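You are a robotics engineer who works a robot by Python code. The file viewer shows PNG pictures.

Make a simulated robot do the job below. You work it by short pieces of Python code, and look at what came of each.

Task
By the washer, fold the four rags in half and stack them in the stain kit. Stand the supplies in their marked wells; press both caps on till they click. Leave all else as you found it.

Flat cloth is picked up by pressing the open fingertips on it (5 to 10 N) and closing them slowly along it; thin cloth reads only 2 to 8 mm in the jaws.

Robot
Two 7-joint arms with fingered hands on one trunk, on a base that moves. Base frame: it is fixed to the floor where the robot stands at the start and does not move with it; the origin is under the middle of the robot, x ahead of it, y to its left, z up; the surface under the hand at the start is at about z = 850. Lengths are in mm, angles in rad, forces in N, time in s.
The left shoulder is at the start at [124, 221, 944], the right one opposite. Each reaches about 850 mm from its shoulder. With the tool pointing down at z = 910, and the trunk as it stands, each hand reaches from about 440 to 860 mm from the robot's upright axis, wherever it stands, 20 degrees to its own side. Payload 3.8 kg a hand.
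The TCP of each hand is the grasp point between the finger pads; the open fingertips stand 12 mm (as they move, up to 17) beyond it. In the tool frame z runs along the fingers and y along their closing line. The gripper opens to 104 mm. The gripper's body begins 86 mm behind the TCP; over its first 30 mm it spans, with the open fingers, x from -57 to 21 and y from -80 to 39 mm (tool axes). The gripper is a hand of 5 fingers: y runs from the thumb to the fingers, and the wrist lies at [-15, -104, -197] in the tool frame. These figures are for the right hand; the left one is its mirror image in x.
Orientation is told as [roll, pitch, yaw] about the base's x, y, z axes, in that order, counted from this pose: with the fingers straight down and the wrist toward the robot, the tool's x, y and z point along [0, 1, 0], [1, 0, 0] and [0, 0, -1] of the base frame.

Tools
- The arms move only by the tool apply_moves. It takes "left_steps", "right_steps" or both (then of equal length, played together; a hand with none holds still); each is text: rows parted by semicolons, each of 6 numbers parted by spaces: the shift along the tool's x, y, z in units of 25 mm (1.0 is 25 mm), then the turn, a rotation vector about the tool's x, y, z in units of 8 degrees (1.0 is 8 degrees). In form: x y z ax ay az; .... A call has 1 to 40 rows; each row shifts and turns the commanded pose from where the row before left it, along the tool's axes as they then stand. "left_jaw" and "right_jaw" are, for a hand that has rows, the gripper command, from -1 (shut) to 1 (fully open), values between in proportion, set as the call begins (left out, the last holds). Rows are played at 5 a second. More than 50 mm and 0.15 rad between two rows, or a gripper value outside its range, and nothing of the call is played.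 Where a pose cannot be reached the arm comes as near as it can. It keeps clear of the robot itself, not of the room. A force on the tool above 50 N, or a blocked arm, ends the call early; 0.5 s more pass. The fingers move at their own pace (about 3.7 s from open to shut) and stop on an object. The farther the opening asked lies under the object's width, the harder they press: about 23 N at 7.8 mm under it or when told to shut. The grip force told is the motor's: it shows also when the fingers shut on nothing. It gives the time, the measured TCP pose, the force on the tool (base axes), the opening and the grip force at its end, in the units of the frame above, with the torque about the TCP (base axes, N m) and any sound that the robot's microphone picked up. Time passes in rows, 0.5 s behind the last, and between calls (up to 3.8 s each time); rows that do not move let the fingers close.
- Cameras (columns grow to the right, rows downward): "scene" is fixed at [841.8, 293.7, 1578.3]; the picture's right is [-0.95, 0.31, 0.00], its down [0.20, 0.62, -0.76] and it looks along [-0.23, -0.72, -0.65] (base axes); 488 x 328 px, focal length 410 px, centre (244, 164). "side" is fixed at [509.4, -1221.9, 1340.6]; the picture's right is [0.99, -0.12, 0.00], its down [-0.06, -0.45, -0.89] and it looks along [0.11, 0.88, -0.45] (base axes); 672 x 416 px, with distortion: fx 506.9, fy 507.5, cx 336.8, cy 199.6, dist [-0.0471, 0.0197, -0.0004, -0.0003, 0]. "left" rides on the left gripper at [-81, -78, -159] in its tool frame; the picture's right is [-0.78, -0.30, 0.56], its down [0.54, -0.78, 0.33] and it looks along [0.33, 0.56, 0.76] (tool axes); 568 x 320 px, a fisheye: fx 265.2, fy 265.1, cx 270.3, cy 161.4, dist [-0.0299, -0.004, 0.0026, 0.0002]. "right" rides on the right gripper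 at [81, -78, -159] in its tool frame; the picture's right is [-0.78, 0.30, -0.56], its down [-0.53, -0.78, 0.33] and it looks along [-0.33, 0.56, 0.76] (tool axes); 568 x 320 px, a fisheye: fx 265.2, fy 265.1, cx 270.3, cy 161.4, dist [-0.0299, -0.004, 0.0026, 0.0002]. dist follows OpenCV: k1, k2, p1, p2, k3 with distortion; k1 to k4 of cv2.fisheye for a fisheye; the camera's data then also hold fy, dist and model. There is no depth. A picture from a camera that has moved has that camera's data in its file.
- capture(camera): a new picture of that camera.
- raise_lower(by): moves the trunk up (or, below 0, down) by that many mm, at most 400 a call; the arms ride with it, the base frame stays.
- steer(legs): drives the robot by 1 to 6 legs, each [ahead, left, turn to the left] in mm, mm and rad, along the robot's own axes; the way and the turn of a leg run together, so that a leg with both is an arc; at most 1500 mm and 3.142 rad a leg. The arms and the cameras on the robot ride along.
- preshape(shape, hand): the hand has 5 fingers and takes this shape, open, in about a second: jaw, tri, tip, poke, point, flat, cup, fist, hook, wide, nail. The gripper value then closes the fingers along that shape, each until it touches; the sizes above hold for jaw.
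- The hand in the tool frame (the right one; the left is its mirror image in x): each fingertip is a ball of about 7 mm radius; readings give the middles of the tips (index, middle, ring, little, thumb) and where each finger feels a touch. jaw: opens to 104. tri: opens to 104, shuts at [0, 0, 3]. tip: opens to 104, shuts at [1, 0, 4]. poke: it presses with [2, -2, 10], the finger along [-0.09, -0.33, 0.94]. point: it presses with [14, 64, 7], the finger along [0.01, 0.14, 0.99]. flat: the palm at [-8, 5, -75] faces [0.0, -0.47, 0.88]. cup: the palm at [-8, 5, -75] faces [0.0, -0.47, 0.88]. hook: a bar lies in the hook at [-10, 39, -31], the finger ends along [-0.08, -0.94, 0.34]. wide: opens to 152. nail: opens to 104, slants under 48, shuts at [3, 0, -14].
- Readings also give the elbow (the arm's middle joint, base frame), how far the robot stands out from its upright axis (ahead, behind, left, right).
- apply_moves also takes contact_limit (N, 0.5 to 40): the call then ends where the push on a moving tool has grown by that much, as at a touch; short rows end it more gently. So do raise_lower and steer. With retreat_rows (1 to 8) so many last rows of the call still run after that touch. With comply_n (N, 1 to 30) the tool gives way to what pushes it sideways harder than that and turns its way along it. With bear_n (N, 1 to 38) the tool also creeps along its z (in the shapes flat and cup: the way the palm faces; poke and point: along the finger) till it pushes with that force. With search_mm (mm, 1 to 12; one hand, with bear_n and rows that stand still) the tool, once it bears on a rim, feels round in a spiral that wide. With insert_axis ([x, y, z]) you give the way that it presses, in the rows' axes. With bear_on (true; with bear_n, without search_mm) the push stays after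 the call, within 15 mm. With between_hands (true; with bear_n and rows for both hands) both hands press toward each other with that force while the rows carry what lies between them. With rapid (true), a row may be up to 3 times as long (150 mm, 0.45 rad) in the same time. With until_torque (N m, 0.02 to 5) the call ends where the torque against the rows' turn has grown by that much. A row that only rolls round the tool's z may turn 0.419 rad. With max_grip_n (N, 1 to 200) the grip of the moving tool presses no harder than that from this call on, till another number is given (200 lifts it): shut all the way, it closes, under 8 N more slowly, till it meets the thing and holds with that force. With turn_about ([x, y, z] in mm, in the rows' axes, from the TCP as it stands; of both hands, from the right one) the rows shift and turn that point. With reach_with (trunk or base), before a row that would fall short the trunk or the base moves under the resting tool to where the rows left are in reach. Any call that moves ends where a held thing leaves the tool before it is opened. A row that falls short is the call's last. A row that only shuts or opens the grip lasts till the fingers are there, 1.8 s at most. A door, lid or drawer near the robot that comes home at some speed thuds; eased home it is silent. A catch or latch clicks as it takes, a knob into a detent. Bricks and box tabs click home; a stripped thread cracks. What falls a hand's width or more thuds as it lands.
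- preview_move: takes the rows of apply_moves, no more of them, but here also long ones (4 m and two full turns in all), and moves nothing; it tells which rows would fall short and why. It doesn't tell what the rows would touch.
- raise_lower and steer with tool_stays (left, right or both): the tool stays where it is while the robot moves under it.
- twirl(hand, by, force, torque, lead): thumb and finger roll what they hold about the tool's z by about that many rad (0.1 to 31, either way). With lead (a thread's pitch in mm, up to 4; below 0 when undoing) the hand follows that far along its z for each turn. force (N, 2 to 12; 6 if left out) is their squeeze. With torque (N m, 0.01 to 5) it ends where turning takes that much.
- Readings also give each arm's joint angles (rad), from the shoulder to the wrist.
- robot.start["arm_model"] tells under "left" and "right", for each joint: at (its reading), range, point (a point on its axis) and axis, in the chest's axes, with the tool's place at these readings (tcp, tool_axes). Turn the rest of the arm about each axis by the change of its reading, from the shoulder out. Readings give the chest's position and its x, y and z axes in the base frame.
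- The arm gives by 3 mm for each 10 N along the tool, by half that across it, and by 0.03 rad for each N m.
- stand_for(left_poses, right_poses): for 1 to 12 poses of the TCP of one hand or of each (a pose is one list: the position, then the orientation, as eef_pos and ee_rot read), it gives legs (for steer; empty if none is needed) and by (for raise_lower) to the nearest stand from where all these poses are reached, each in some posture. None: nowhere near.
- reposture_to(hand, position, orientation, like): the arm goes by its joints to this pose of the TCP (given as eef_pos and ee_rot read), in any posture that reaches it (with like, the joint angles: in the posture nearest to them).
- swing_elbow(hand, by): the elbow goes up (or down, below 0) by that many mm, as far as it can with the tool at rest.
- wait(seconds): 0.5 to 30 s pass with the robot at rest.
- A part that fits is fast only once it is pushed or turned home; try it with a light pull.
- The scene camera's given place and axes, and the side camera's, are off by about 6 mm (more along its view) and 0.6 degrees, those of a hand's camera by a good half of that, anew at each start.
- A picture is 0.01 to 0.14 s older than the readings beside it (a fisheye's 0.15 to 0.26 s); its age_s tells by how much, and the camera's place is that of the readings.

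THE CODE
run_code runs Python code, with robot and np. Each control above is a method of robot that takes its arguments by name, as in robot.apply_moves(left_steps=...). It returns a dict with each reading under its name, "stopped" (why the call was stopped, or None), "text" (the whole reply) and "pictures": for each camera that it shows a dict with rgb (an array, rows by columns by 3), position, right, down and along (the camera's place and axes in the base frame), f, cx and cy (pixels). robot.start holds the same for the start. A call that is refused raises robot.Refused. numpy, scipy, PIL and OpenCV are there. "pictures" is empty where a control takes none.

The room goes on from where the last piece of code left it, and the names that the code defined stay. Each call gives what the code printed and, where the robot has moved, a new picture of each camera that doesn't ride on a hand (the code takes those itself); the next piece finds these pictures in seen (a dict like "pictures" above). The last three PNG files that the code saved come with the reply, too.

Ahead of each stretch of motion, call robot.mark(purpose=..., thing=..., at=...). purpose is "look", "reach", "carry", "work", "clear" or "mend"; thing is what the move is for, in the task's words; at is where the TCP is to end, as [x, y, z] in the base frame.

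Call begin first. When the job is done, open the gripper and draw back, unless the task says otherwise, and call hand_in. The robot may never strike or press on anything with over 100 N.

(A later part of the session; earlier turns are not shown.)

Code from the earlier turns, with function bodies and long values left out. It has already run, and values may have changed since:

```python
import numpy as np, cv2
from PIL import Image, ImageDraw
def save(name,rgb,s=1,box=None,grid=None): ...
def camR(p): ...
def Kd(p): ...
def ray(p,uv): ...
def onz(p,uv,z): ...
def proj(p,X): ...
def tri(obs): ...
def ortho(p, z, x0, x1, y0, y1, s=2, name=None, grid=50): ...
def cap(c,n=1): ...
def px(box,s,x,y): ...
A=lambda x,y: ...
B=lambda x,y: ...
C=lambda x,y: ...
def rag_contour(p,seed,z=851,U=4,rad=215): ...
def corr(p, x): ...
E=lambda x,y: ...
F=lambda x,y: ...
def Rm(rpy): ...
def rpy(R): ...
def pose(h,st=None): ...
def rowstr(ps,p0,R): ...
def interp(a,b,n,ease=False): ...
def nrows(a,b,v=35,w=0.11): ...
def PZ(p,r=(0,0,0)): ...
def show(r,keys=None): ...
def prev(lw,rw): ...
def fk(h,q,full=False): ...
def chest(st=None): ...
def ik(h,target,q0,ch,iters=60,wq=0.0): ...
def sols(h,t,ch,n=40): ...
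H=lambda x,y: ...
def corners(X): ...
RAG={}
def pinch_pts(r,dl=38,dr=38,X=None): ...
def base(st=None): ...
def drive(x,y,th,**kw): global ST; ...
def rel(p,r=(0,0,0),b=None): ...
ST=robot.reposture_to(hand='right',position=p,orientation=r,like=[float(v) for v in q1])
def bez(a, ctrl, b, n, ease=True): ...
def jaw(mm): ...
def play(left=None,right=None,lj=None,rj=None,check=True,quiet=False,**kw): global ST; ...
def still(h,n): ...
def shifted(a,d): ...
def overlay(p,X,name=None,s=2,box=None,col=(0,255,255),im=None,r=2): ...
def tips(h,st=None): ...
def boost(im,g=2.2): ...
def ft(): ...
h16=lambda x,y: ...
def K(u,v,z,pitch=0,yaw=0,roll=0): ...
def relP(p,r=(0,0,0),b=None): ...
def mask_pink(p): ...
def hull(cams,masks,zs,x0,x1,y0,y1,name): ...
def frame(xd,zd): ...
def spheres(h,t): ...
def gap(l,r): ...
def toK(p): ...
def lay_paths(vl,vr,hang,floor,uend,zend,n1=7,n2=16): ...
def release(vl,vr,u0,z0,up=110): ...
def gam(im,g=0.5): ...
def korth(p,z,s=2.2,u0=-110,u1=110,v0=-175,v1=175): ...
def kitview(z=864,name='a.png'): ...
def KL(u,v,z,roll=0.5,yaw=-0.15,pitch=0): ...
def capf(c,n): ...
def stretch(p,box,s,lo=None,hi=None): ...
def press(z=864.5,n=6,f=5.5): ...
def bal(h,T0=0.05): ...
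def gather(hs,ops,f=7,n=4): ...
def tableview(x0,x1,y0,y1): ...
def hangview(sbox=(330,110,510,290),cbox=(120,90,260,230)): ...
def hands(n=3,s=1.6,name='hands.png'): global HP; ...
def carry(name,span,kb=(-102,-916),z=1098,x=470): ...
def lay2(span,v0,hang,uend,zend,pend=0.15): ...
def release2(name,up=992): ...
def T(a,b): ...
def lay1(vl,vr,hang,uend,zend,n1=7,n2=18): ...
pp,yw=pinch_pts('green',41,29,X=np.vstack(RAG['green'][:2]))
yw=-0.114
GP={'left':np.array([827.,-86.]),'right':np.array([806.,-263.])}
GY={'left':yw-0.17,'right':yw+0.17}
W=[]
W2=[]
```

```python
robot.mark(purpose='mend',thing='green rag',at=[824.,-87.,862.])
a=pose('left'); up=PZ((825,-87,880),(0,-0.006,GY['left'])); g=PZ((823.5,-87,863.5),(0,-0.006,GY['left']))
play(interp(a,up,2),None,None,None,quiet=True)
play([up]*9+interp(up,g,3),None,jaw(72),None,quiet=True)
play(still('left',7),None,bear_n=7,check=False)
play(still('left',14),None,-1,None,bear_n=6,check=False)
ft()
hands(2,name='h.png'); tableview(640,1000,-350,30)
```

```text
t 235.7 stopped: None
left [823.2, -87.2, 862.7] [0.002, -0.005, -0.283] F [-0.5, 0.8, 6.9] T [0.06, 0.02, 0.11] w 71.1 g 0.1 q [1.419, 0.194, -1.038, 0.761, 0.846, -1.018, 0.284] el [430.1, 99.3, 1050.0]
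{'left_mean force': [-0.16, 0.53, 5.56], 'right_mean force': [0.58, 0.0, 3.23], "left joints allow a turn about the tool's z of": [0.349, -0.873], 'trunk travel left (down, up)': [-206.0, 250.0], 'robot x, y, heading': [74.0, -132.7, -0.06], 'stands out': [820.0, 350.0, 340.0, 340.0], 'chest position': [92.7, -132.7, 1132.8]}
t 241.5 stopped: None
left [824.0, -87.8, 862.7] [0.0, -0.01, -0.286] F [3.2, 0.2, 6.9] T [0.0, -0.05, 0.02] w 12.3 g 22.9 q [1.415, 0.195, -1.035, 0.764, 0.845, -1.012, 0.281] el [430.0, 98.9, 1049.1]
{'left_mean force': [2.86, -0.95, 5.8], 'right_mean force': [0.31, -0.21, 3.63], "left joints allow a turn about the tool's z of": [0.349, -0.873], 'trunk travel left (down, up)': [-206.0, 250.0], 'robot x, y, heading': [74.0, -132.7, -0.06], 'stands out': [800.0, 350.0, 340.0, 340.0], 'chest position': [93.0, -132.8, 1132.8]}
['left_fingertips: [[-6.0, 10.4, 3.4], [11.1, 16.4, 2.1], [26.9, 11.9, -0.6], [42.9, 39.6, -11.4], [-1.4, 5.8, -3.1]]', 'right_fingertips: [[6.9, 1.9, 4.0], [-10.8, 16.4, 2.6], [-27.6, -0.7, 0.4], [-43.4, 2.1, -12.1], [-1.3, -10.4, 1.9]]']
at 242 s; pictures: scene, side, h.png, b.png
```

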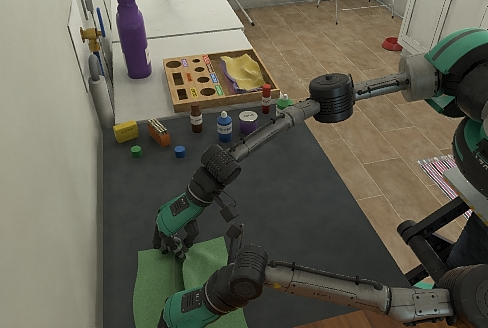

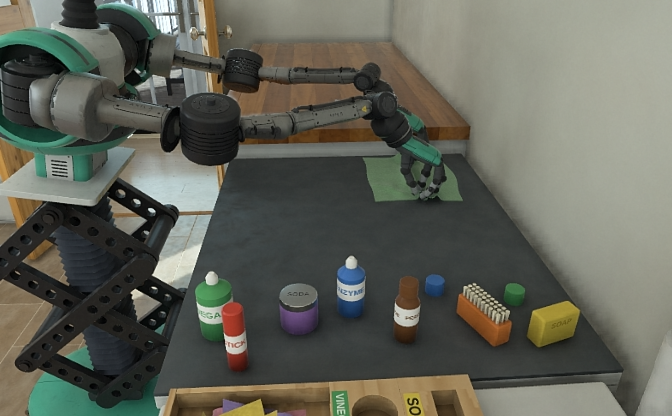

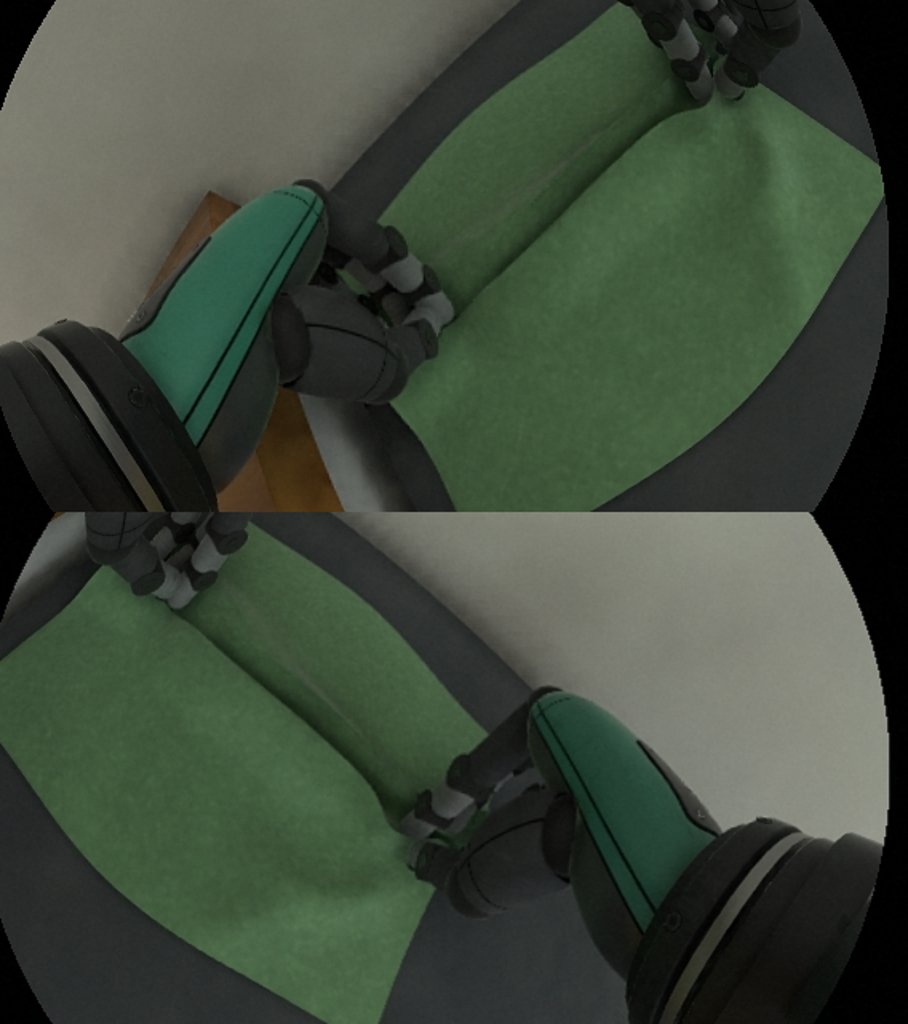

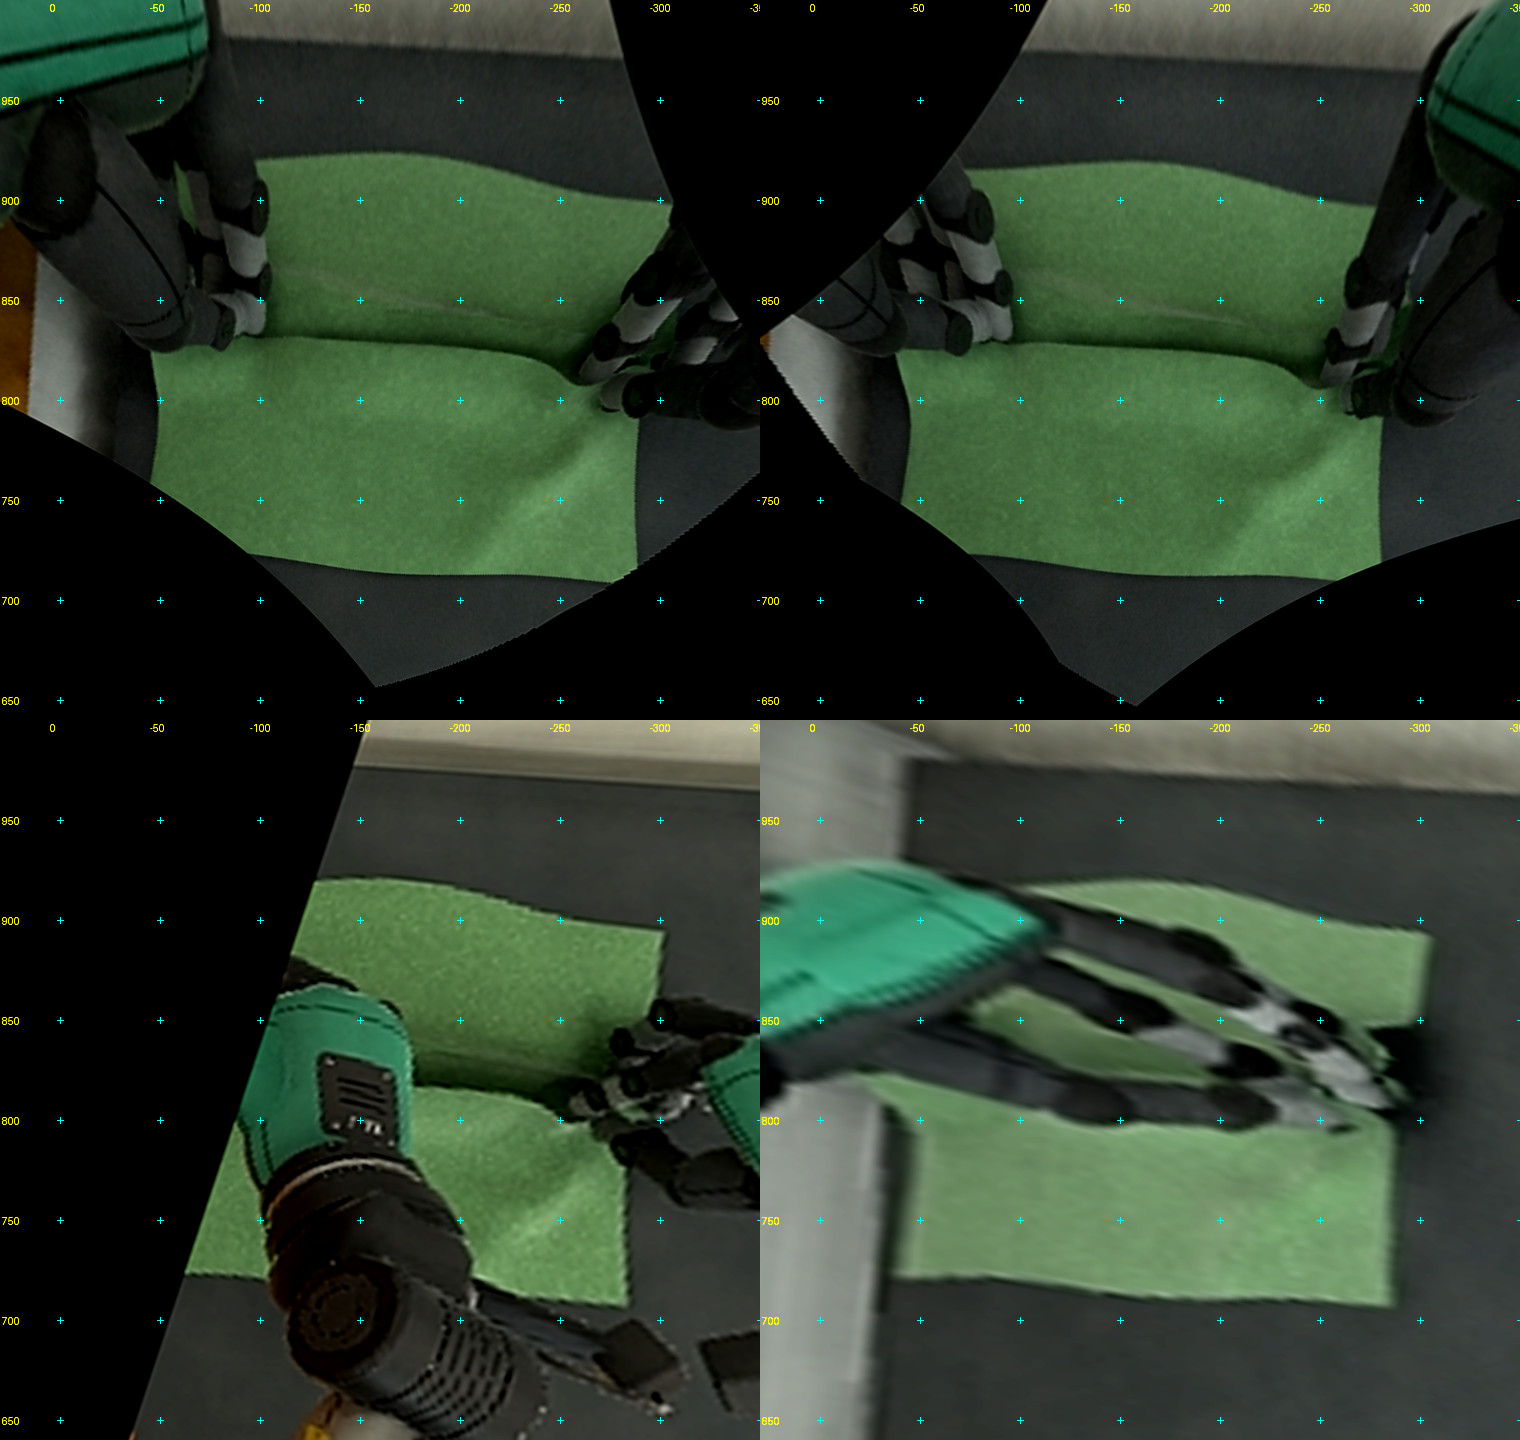

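```python
hands(8,name=None)
def two(bl,br,s,name,g=0.7):
    a=save(None,gam(HP['left']['rgb'],g),s,bl,10); b=save(None,gam(HP['right']['rgb'],g),s,br,10)
    im=Image.new('RGB',(a.width+b.width,max(a.height,b.height))); im.paste(a,(0,0)); im.paste(b,(a.width,0)); im.save(name)
two((400,0,510,100),(225,155,335,255),8,'r.png')
two((205,145,315,255),(55,0,165,90),8,'l.png')
```

```text
at 242 s; pictures: r.png, l.png
```

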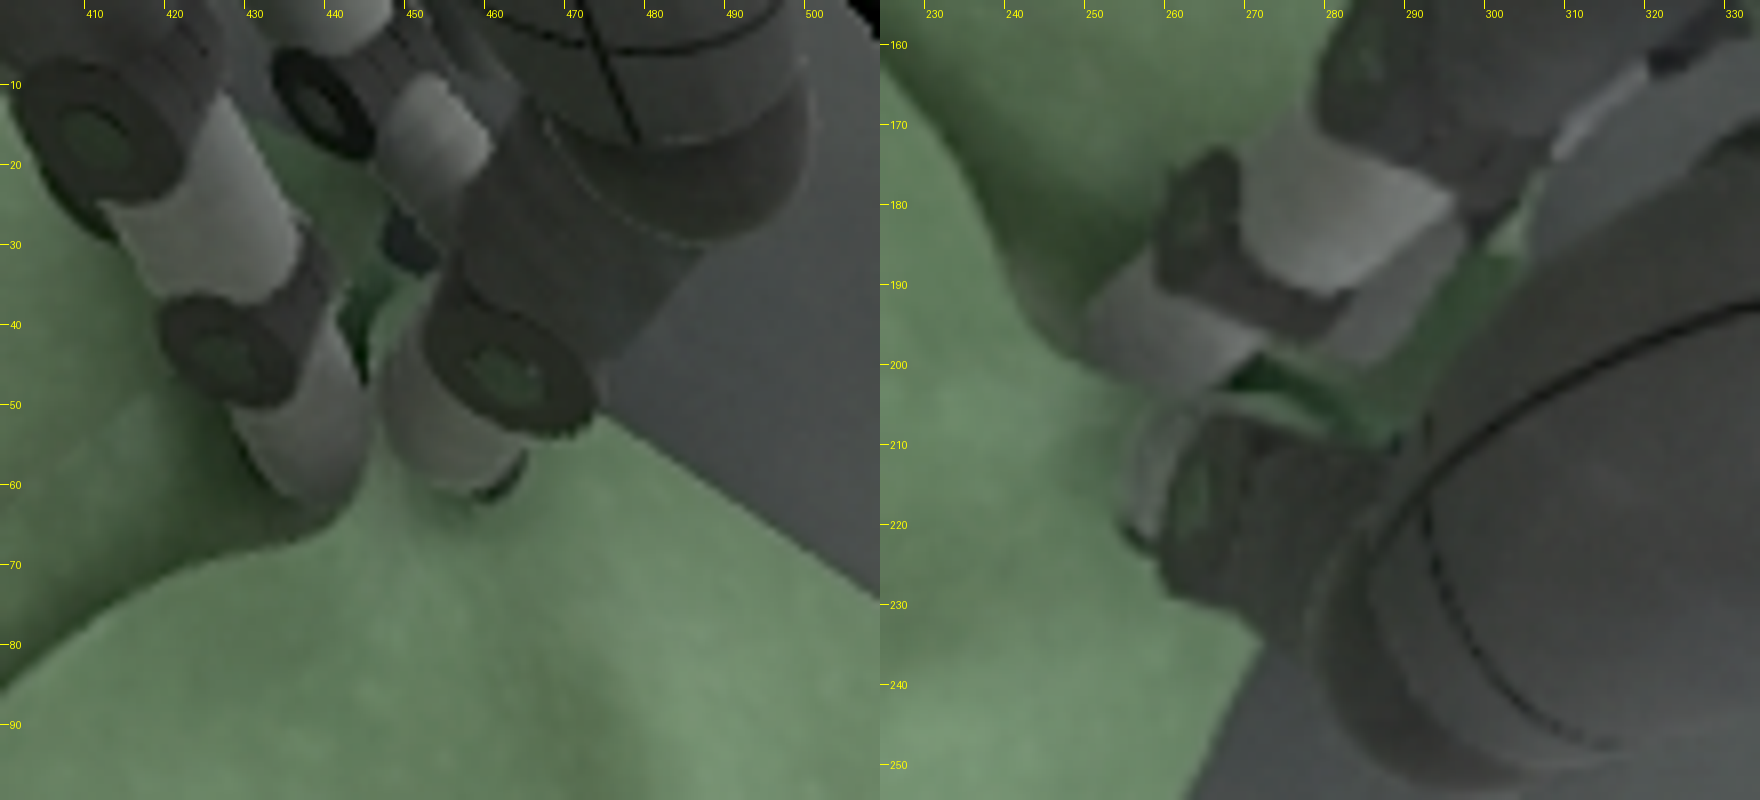

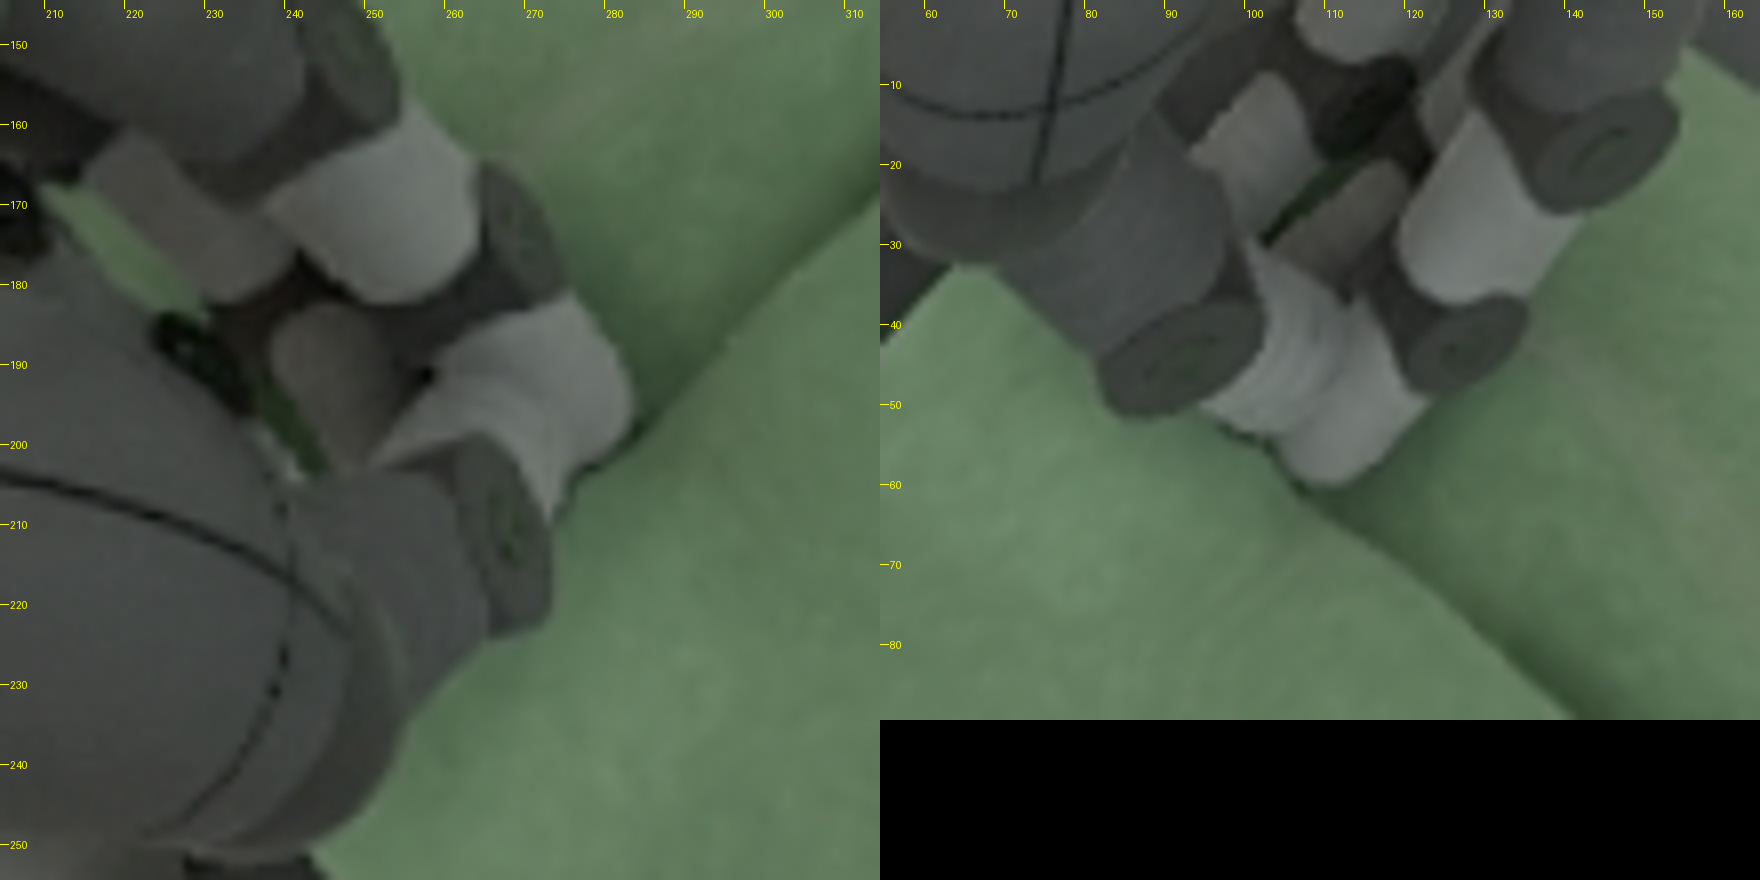

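```python
robot.mark(purpose='mend',thing='green rag',at=[820.,-86.,862.])
C={'left':(820,-85.5),'right':(804.5,-261.5)}
U=[];D_=[]
for h,dz in (('left',882),('right',874)):
    a=pose(h); up=PZ((*C[h],dz),(0,-0.006,GY[h])); g=PZ((*C[h],864),(0,-0.006,GY[h]))
    U.append(interp(a,up,2)); D_.append([up]*7+interp(up,g,3))
play(U[0],U[1],quiet=True)
play(D_[0],D_[1],jaw(46),jaw(46),quiet=True)
play(still('left',7),still('right',7),bear_n=5.5,check=False)
ft()
hands(2,name='h.png'); tableview(640,1000,-350,30)
```

```text
t 247.4 stopped: None
left [819.6, -87.3, 867.1] [-0.007, -0.009, -0.281] F [0.3, -1.4, 5.0] T [0.05, -0.1, -0.03] w 44.7 g 0.0 q [1.405, 0.215, -1.023, 0.808, 0.834, -1.035, 0.302] el [428.7, 105.1, 1047.0]
right [803.2, -262.1, 862.1] [0.0, -0.012, 0.051] F [-1.1, 0.7, 5.2] T [-0.01, 0.11, -0.01] w 45.9 g 0.0 q [1.513, 0.258, -1.34, 0.866, 0.956, -0.984, 0.574] el [400.1, -421.1, 1068.9]
{'left_mean force': [0.02, -2.03, 5.41], 'right_mean force': [-0.72, 0.43, 3.74], "left joints allow a turn about the tool's z of": [0.524, -0.873], "right joints allow a turn about the tool's z of": [0.698, -0.698], 'trunk travel left (down, up)': [-206.0, 250.0], 'robot x, y, heading': [74.0, -132.7, -0.06], 'stands out': [810.0, 350.0, 340.0, 340.0], 'chest position': [92.5, -132.9, 1133.0]}
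['left_fingertips: [[-5.7, 30.2, 3.7], [11.0, 30.9, 3.7], [28.3, 30.5, 0.6], [42.5, 33.2, -12.3], [-0.1, -30.7, 4.7]]', 'right_fingertips: [[5.2, 30.1, 3.6], [-11.2, 29.9, 3.6], [-26.6, 30.5, 0.4], [-43.1, 31.5, -12.4], [0.4, -30.5, 3.3]]']
at 247 s; pictures: scene, side, h.png, b.png
```

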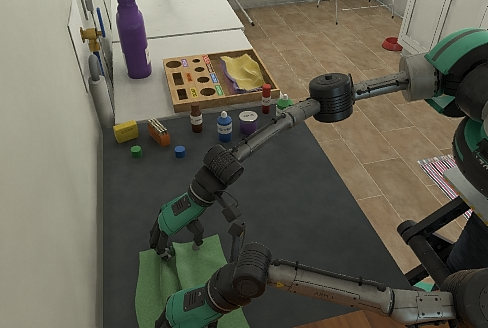

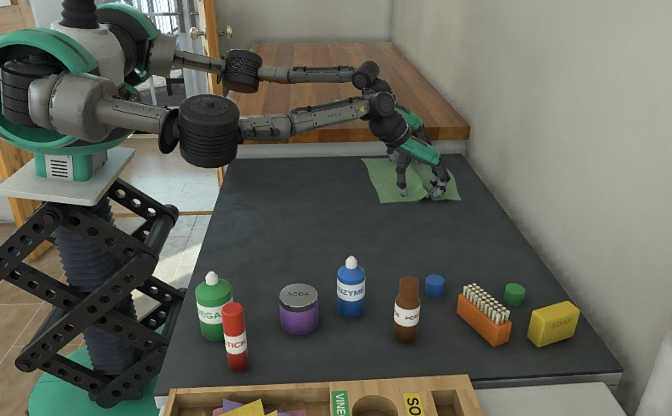

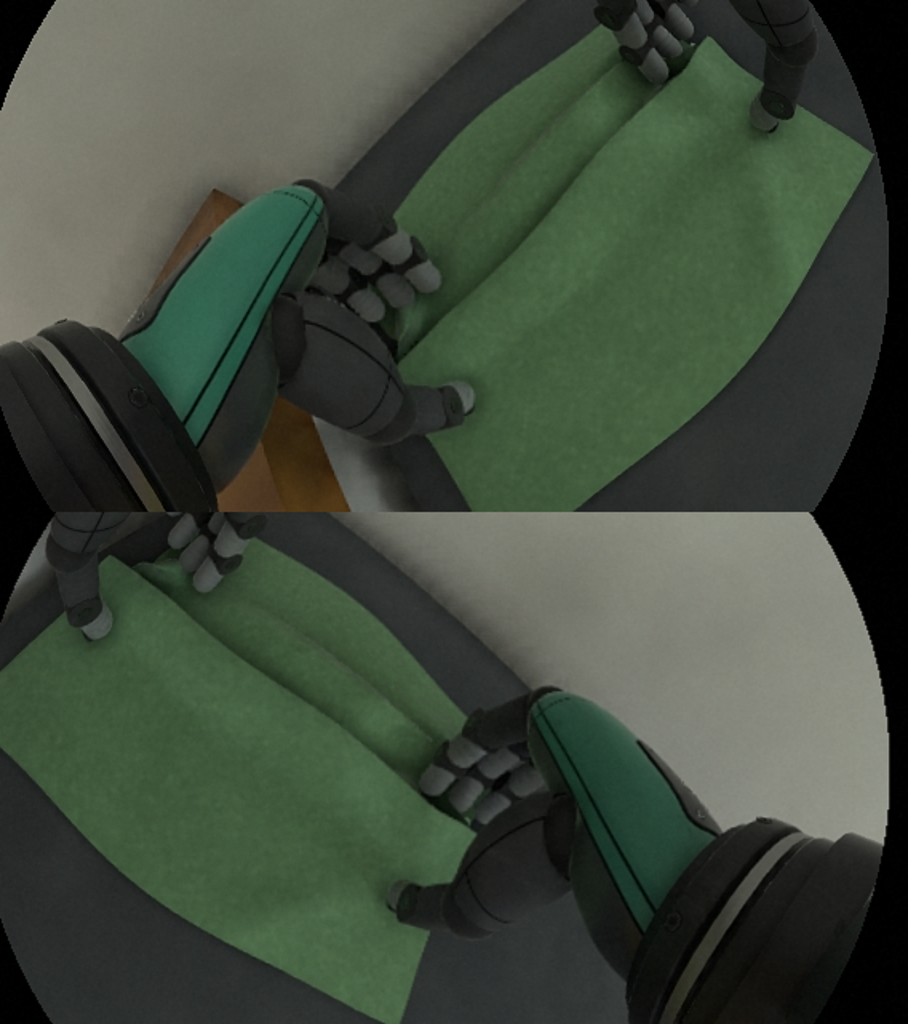

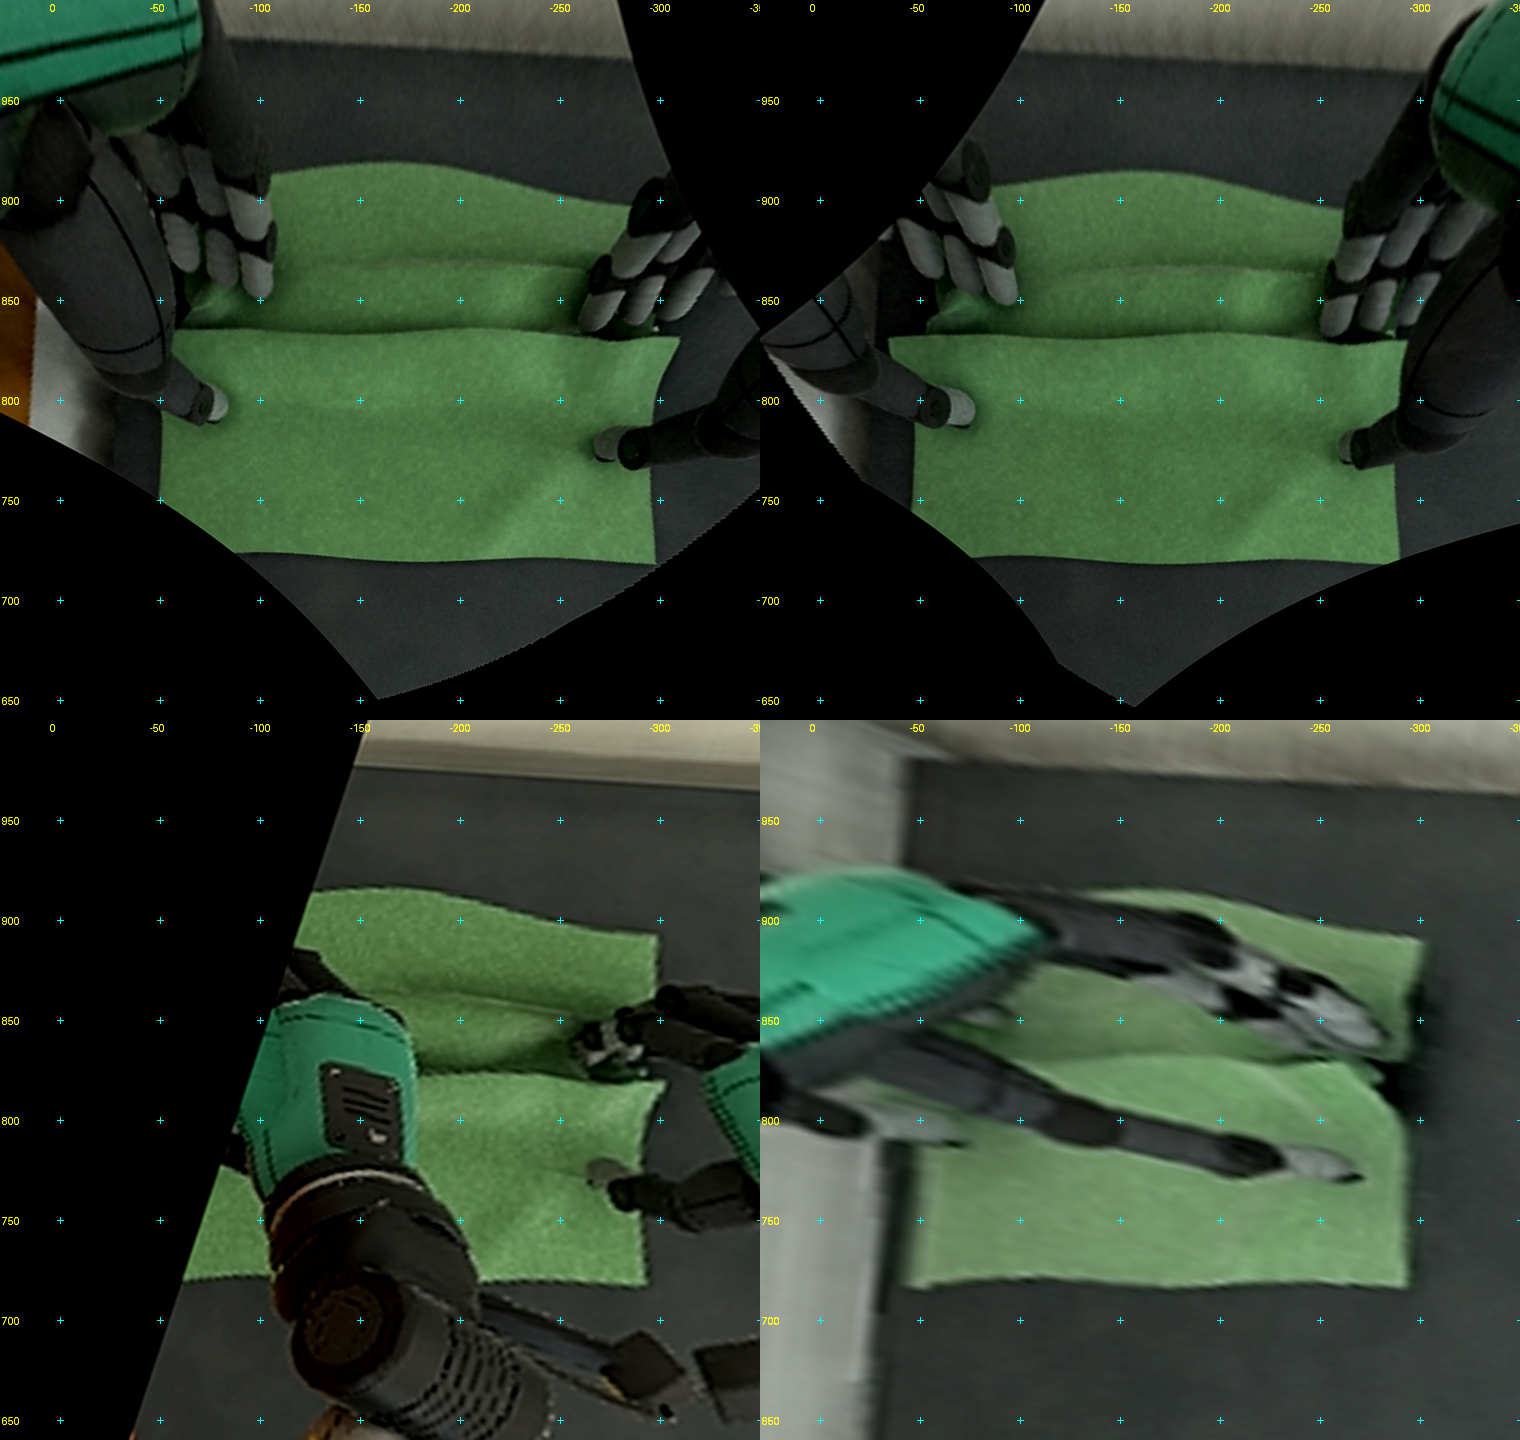

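```python
a=pose('right'); up=PZ((806,-262,872),(0,-0.006,GY['right'])); g=PZ((813,-262.5,864),(0,-0.006,GY['right']))
play(None,[(a[0]+[0,0,8],a[1]),PZ((811,-262.5,873),(0,-0.006,GY['right'])),PZ((813,-262.5,868),(0,-0.006,GY['right'])),g],quiet=True)
robot.mark(purpose='work',thing='green rag',at=[813.,-262.,862.])
play(still('left',6),still('right',6),bear_n=5.5,check=False)
play(still('left',12),still('right',12),-1,-1,bear_n=4.5,check=False)
ft()
hands(6,name='h.png'); tableview(640,1000,-350,30)
a=save(None,gam(HP['left']['rgb'],0.7),5,(400,0,510,100));b=save(None,gam(HP['right']['rgb'],0.7),5,(225,155,335,255))
c=save(None,gam(HP['left']['rgb'],0.7),5,(205,155,315,255));d=save(None,gam(HP['right']['rgb'],0.7),5,(55,0,165,100))
Image.fromarray(np.vstack([np.hstack([np.array(c),np.array(a)]),np.hstack([np.array(d),np.array(b)])])).save('r.png')
```

```text
t 250.4 stopped: None
left [820.2, -85.3, 864.2] [-0.005, -0.009, -0.277] F [2.5, 0.0, 4.4] T [0.07, -0.08, 0.03] w 44.7 g 0.1 q [1.401, 0.215, -1.023, 0.806, 0.831, -1.031, 0.304] el [429.1, 105.2, 1046.1]
right [813.9, -261.1, 862.0] [0.004, -0.008, 0.065] F [-1.8, 0.8, 6.8] T [0.01, -0.01, 0.11] w 46.2 g 0.1 q [1.52, 0.199, -1.318, 0.745, 0.986, -0.96, 0.49] el [404.0, -404.0, 1071.0]
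{'left_mean force': [2.24, -0.15, 4.34], 'right_mean force': [-1.23, 0.7, 4.63], "left joints allow a turn about the tool's z of": [0.524, -0.873], "right joints allow a turn about the tool's z of": [0.698, -0.524], 'trunk travel left (down, up)': [-206.0, 250.0], 'robot x, y, heading': [74.0, -132.7, -0.06], 'stands out': [810.0, 350.0, 340.0, 330.0], 'chest position': [92.7, -132.8, 1132.7]}
t 255.2 stopped: None
left [820.0, -87.4, 861.2] [-0.009, -0.005, -0.277] F [-1.0, -2.8, 5.6] T [0.02, 0.02, 0.04] w 1.8 g 22.5 q [1.4, 0.208, -1.021, 0.798, 0.831, -1.028, 0.302] el [429.0, 102.9, 1045.1]
right [813.9, -260.7, 863.5] [0.004, -0.007, 0.061] F [1.9, 3.0, 3.6] T [-0.01, 0.01, 0.01] w 0.0 g 23.4 q [1.522, 0.199, -1.316, 0.75, 0.984, -0.965, 0.494] el [404.0, -403.9, 1072.0]
{'left_mean force': [-0.01, -2.87, 3.24], 'right_mean force': [1.42, 2.25, 5.16], "left joints allow a turn about the tool's z of": [0.524, -0.873], "right joints allow a turn about the tool's z of": [0.698, -0.524], 'trunk travel left (down, up)': [-206.0, 250.0], 'robot x, y, heading': [74.0, -132.7, -0.06], 'stands out': [800.0, 350.0, 340.0, 330.0], 'chest position': [93.2, -133.1, 1132.7]}
['left_fingertips: [[-6.1, -1.9, 1.9], [11.2, 19.2, 1.5], [28.1, 7.0, -0.4], [43.0, 8.3, -11.8], [5.5, 9.6, -3.0]]', 'right_fingertips: [[7.3, -0.6, 3.2], [-11.9, 6.8, 4.5], [-26.8, 0.3, -0.6], [-42.5, 1.7, -12.7], [1.8, -13.3, 2.5]]']
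at 255 s; pictures: scene, side, h.png, b.png, r.png
```

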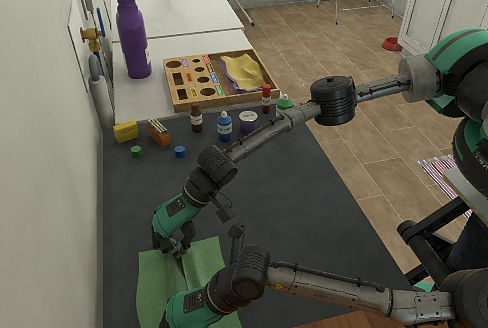

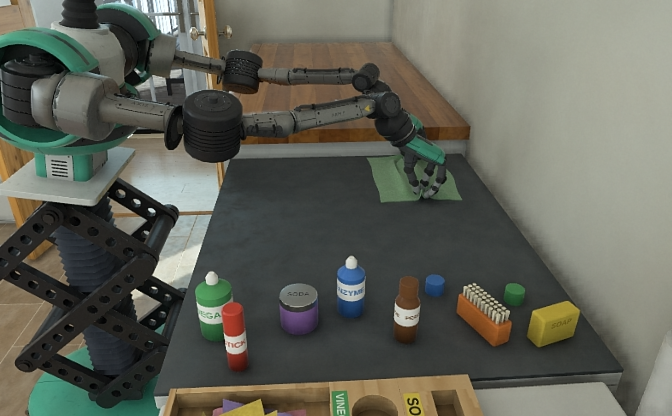

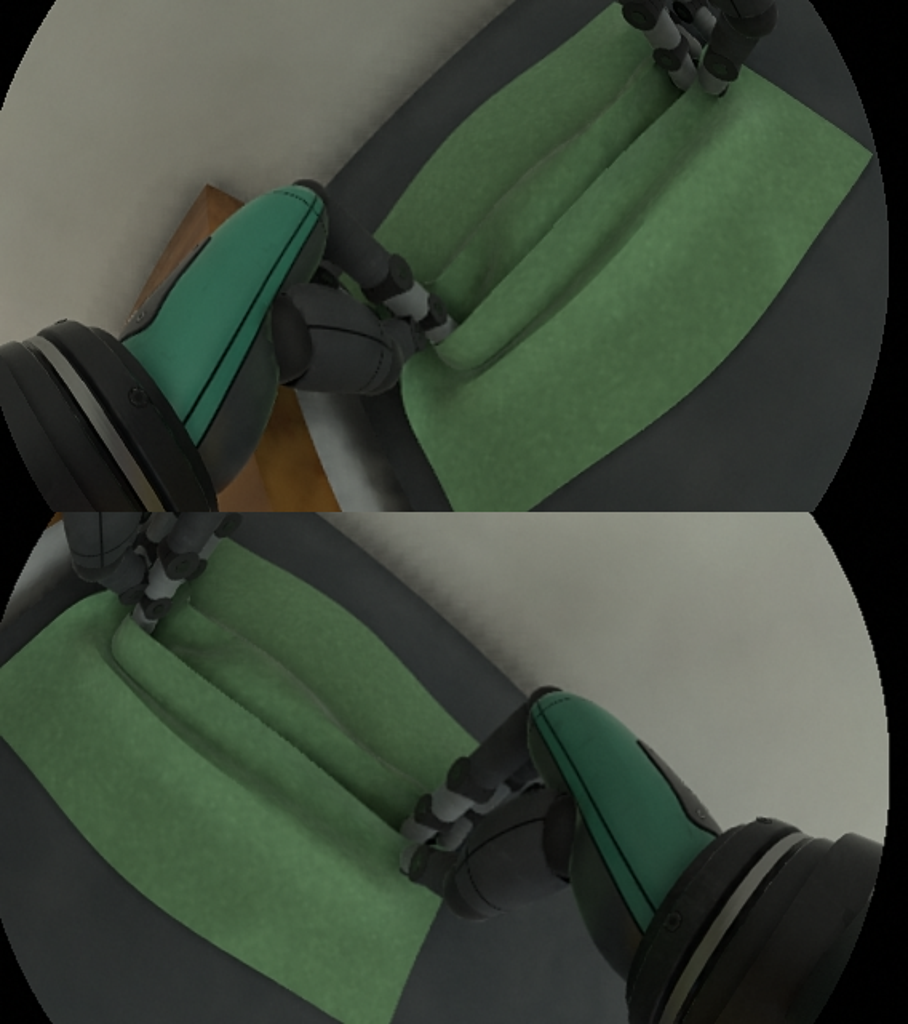

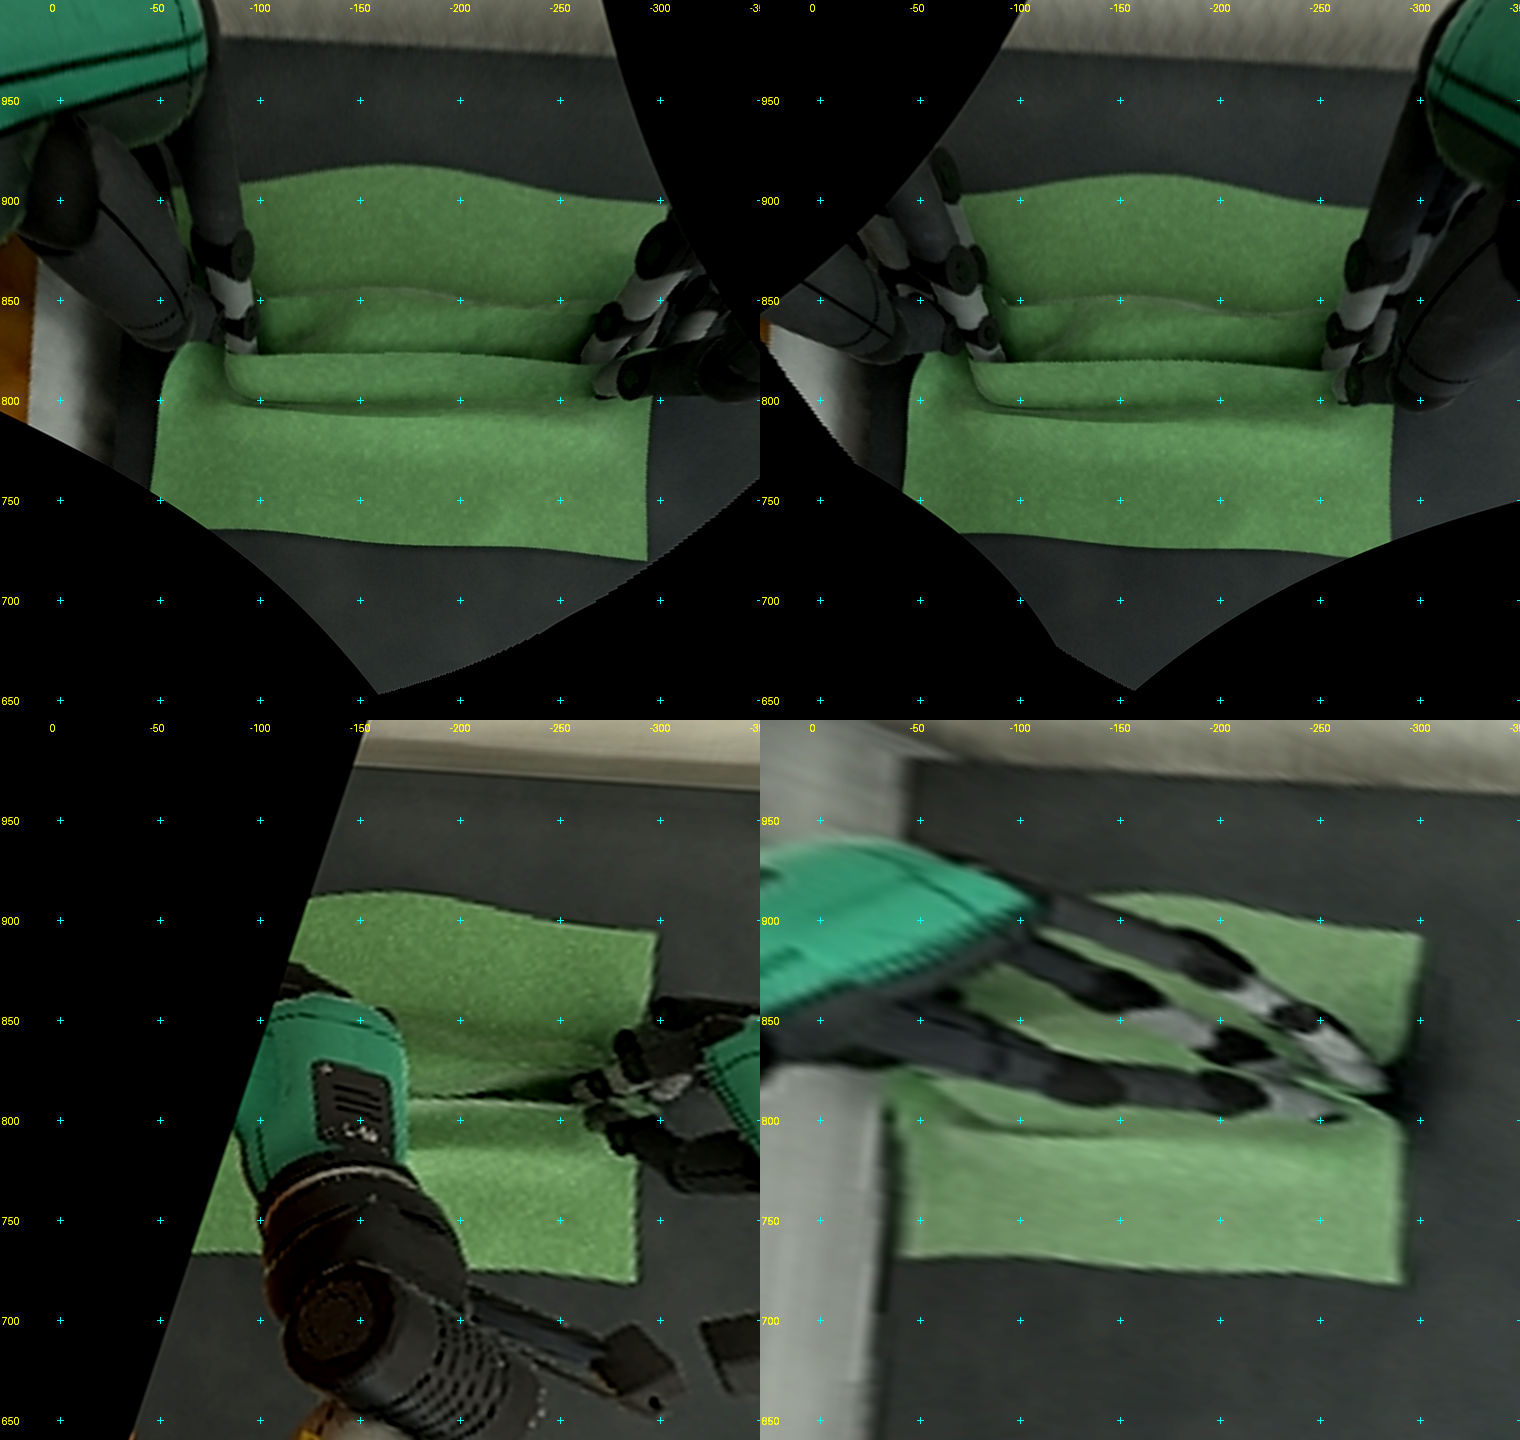

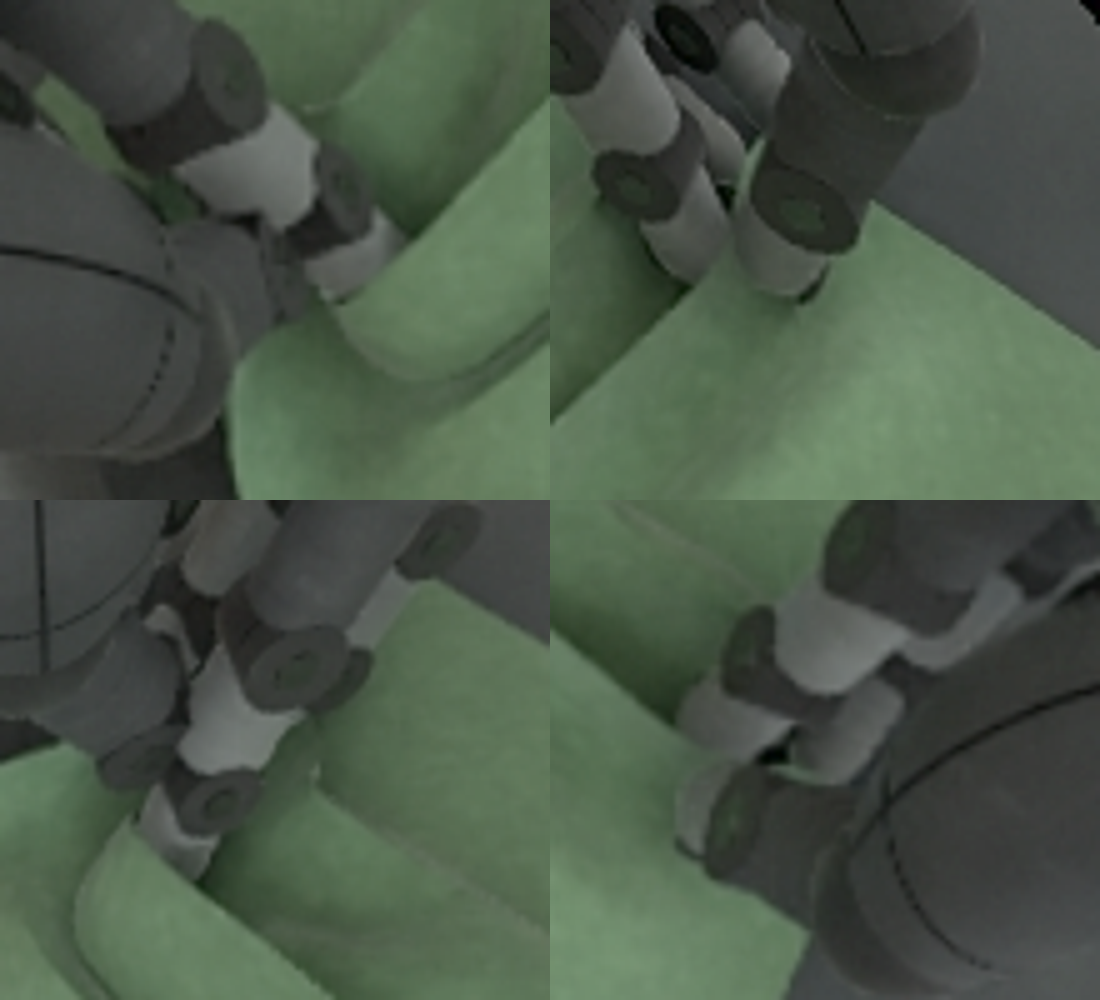

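```python
robot.mark(purpose='work',thing='green rag',at=[812.,-259.5,908.])
W=[]
for h,dy,dyaw in (('left',-1.5,-0.02),('right',1.5,0.02)):
    a=pose(h); g=PZ((a[0][0]-2,a[0][1]+dy,908),(0,-0.006,rpy(a[1])[2]+dyaw)); W.append(interp(a,g,7))
play(W[0],W[1]); ft()
hands(3,name='h.png')
a=save(None,gam(cap('side',4)['rgb'],0.8),6,(330,100,480,220),20); b=save(None,gam(cap('scene',4)['rgb'],0.8),6,(120,200,260,320),20)
im=Image.new('RGB',(a.width+b.width,a.height)); im.paste(a,(0,0)); im.paste(b,(a.width,0)); im.save('a.png')
```

```text
t 257.1 stopped: None
left [817.9, -87.3, 905.7] [0.002, -0.003, -0.293] F [0.4, -2.0, -0.2] T [0.04, 0.05, 0.03] w 1.8 g 22.7 q [1.45, 0.23, -0.997, 0.862, 0.841, -1.122, 0.295] el [432.0, 109.9, 1060.2]
right [812.3, -260.1, 904.6] [-0.01, -0.002, 0.079] F [-0.1, 1.8, 0.4] T [0.02, 0.01, -0.01] w 0.0 g 23.0 q [1.576, 0.218, -1.286, 0.799, 0.997, -1.051, 0.471] el [405.0, -410.1, 1087.9]
{"left joints allow a turn about the tool's z of": [0.524, -0.873], "right joints allow a turn about the tool's z of": [0.698, -0.524], 'trunk travel left (down, up)': [-206.0, 250.0], 'robot x, y, heading': [74.0, -132.7, -0.06], 'stands out': [800.0, 350.0, 340.0, 330.0], 'chest position': [94.2, -133.0, 1132.6]}
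['left_fingertips: [[-6.1, -1.9, 1.9], [11.2, 19.2, 1.5], [27.4, 4.6, -0.5], [43.0, 8.3, -11.8], [5.5, 9.6, -3.0]]', 'right_fingertips: [[7.3, -0.6, 3.2], [-11.6, 4.1, 3.0], [-26.8, 0.3, -0.6], [-42.5, 1.7, -12.7], [1.8, -13.3, 2.5]]']
at 257 s; pictures: scene, side, h.png, a.png
```

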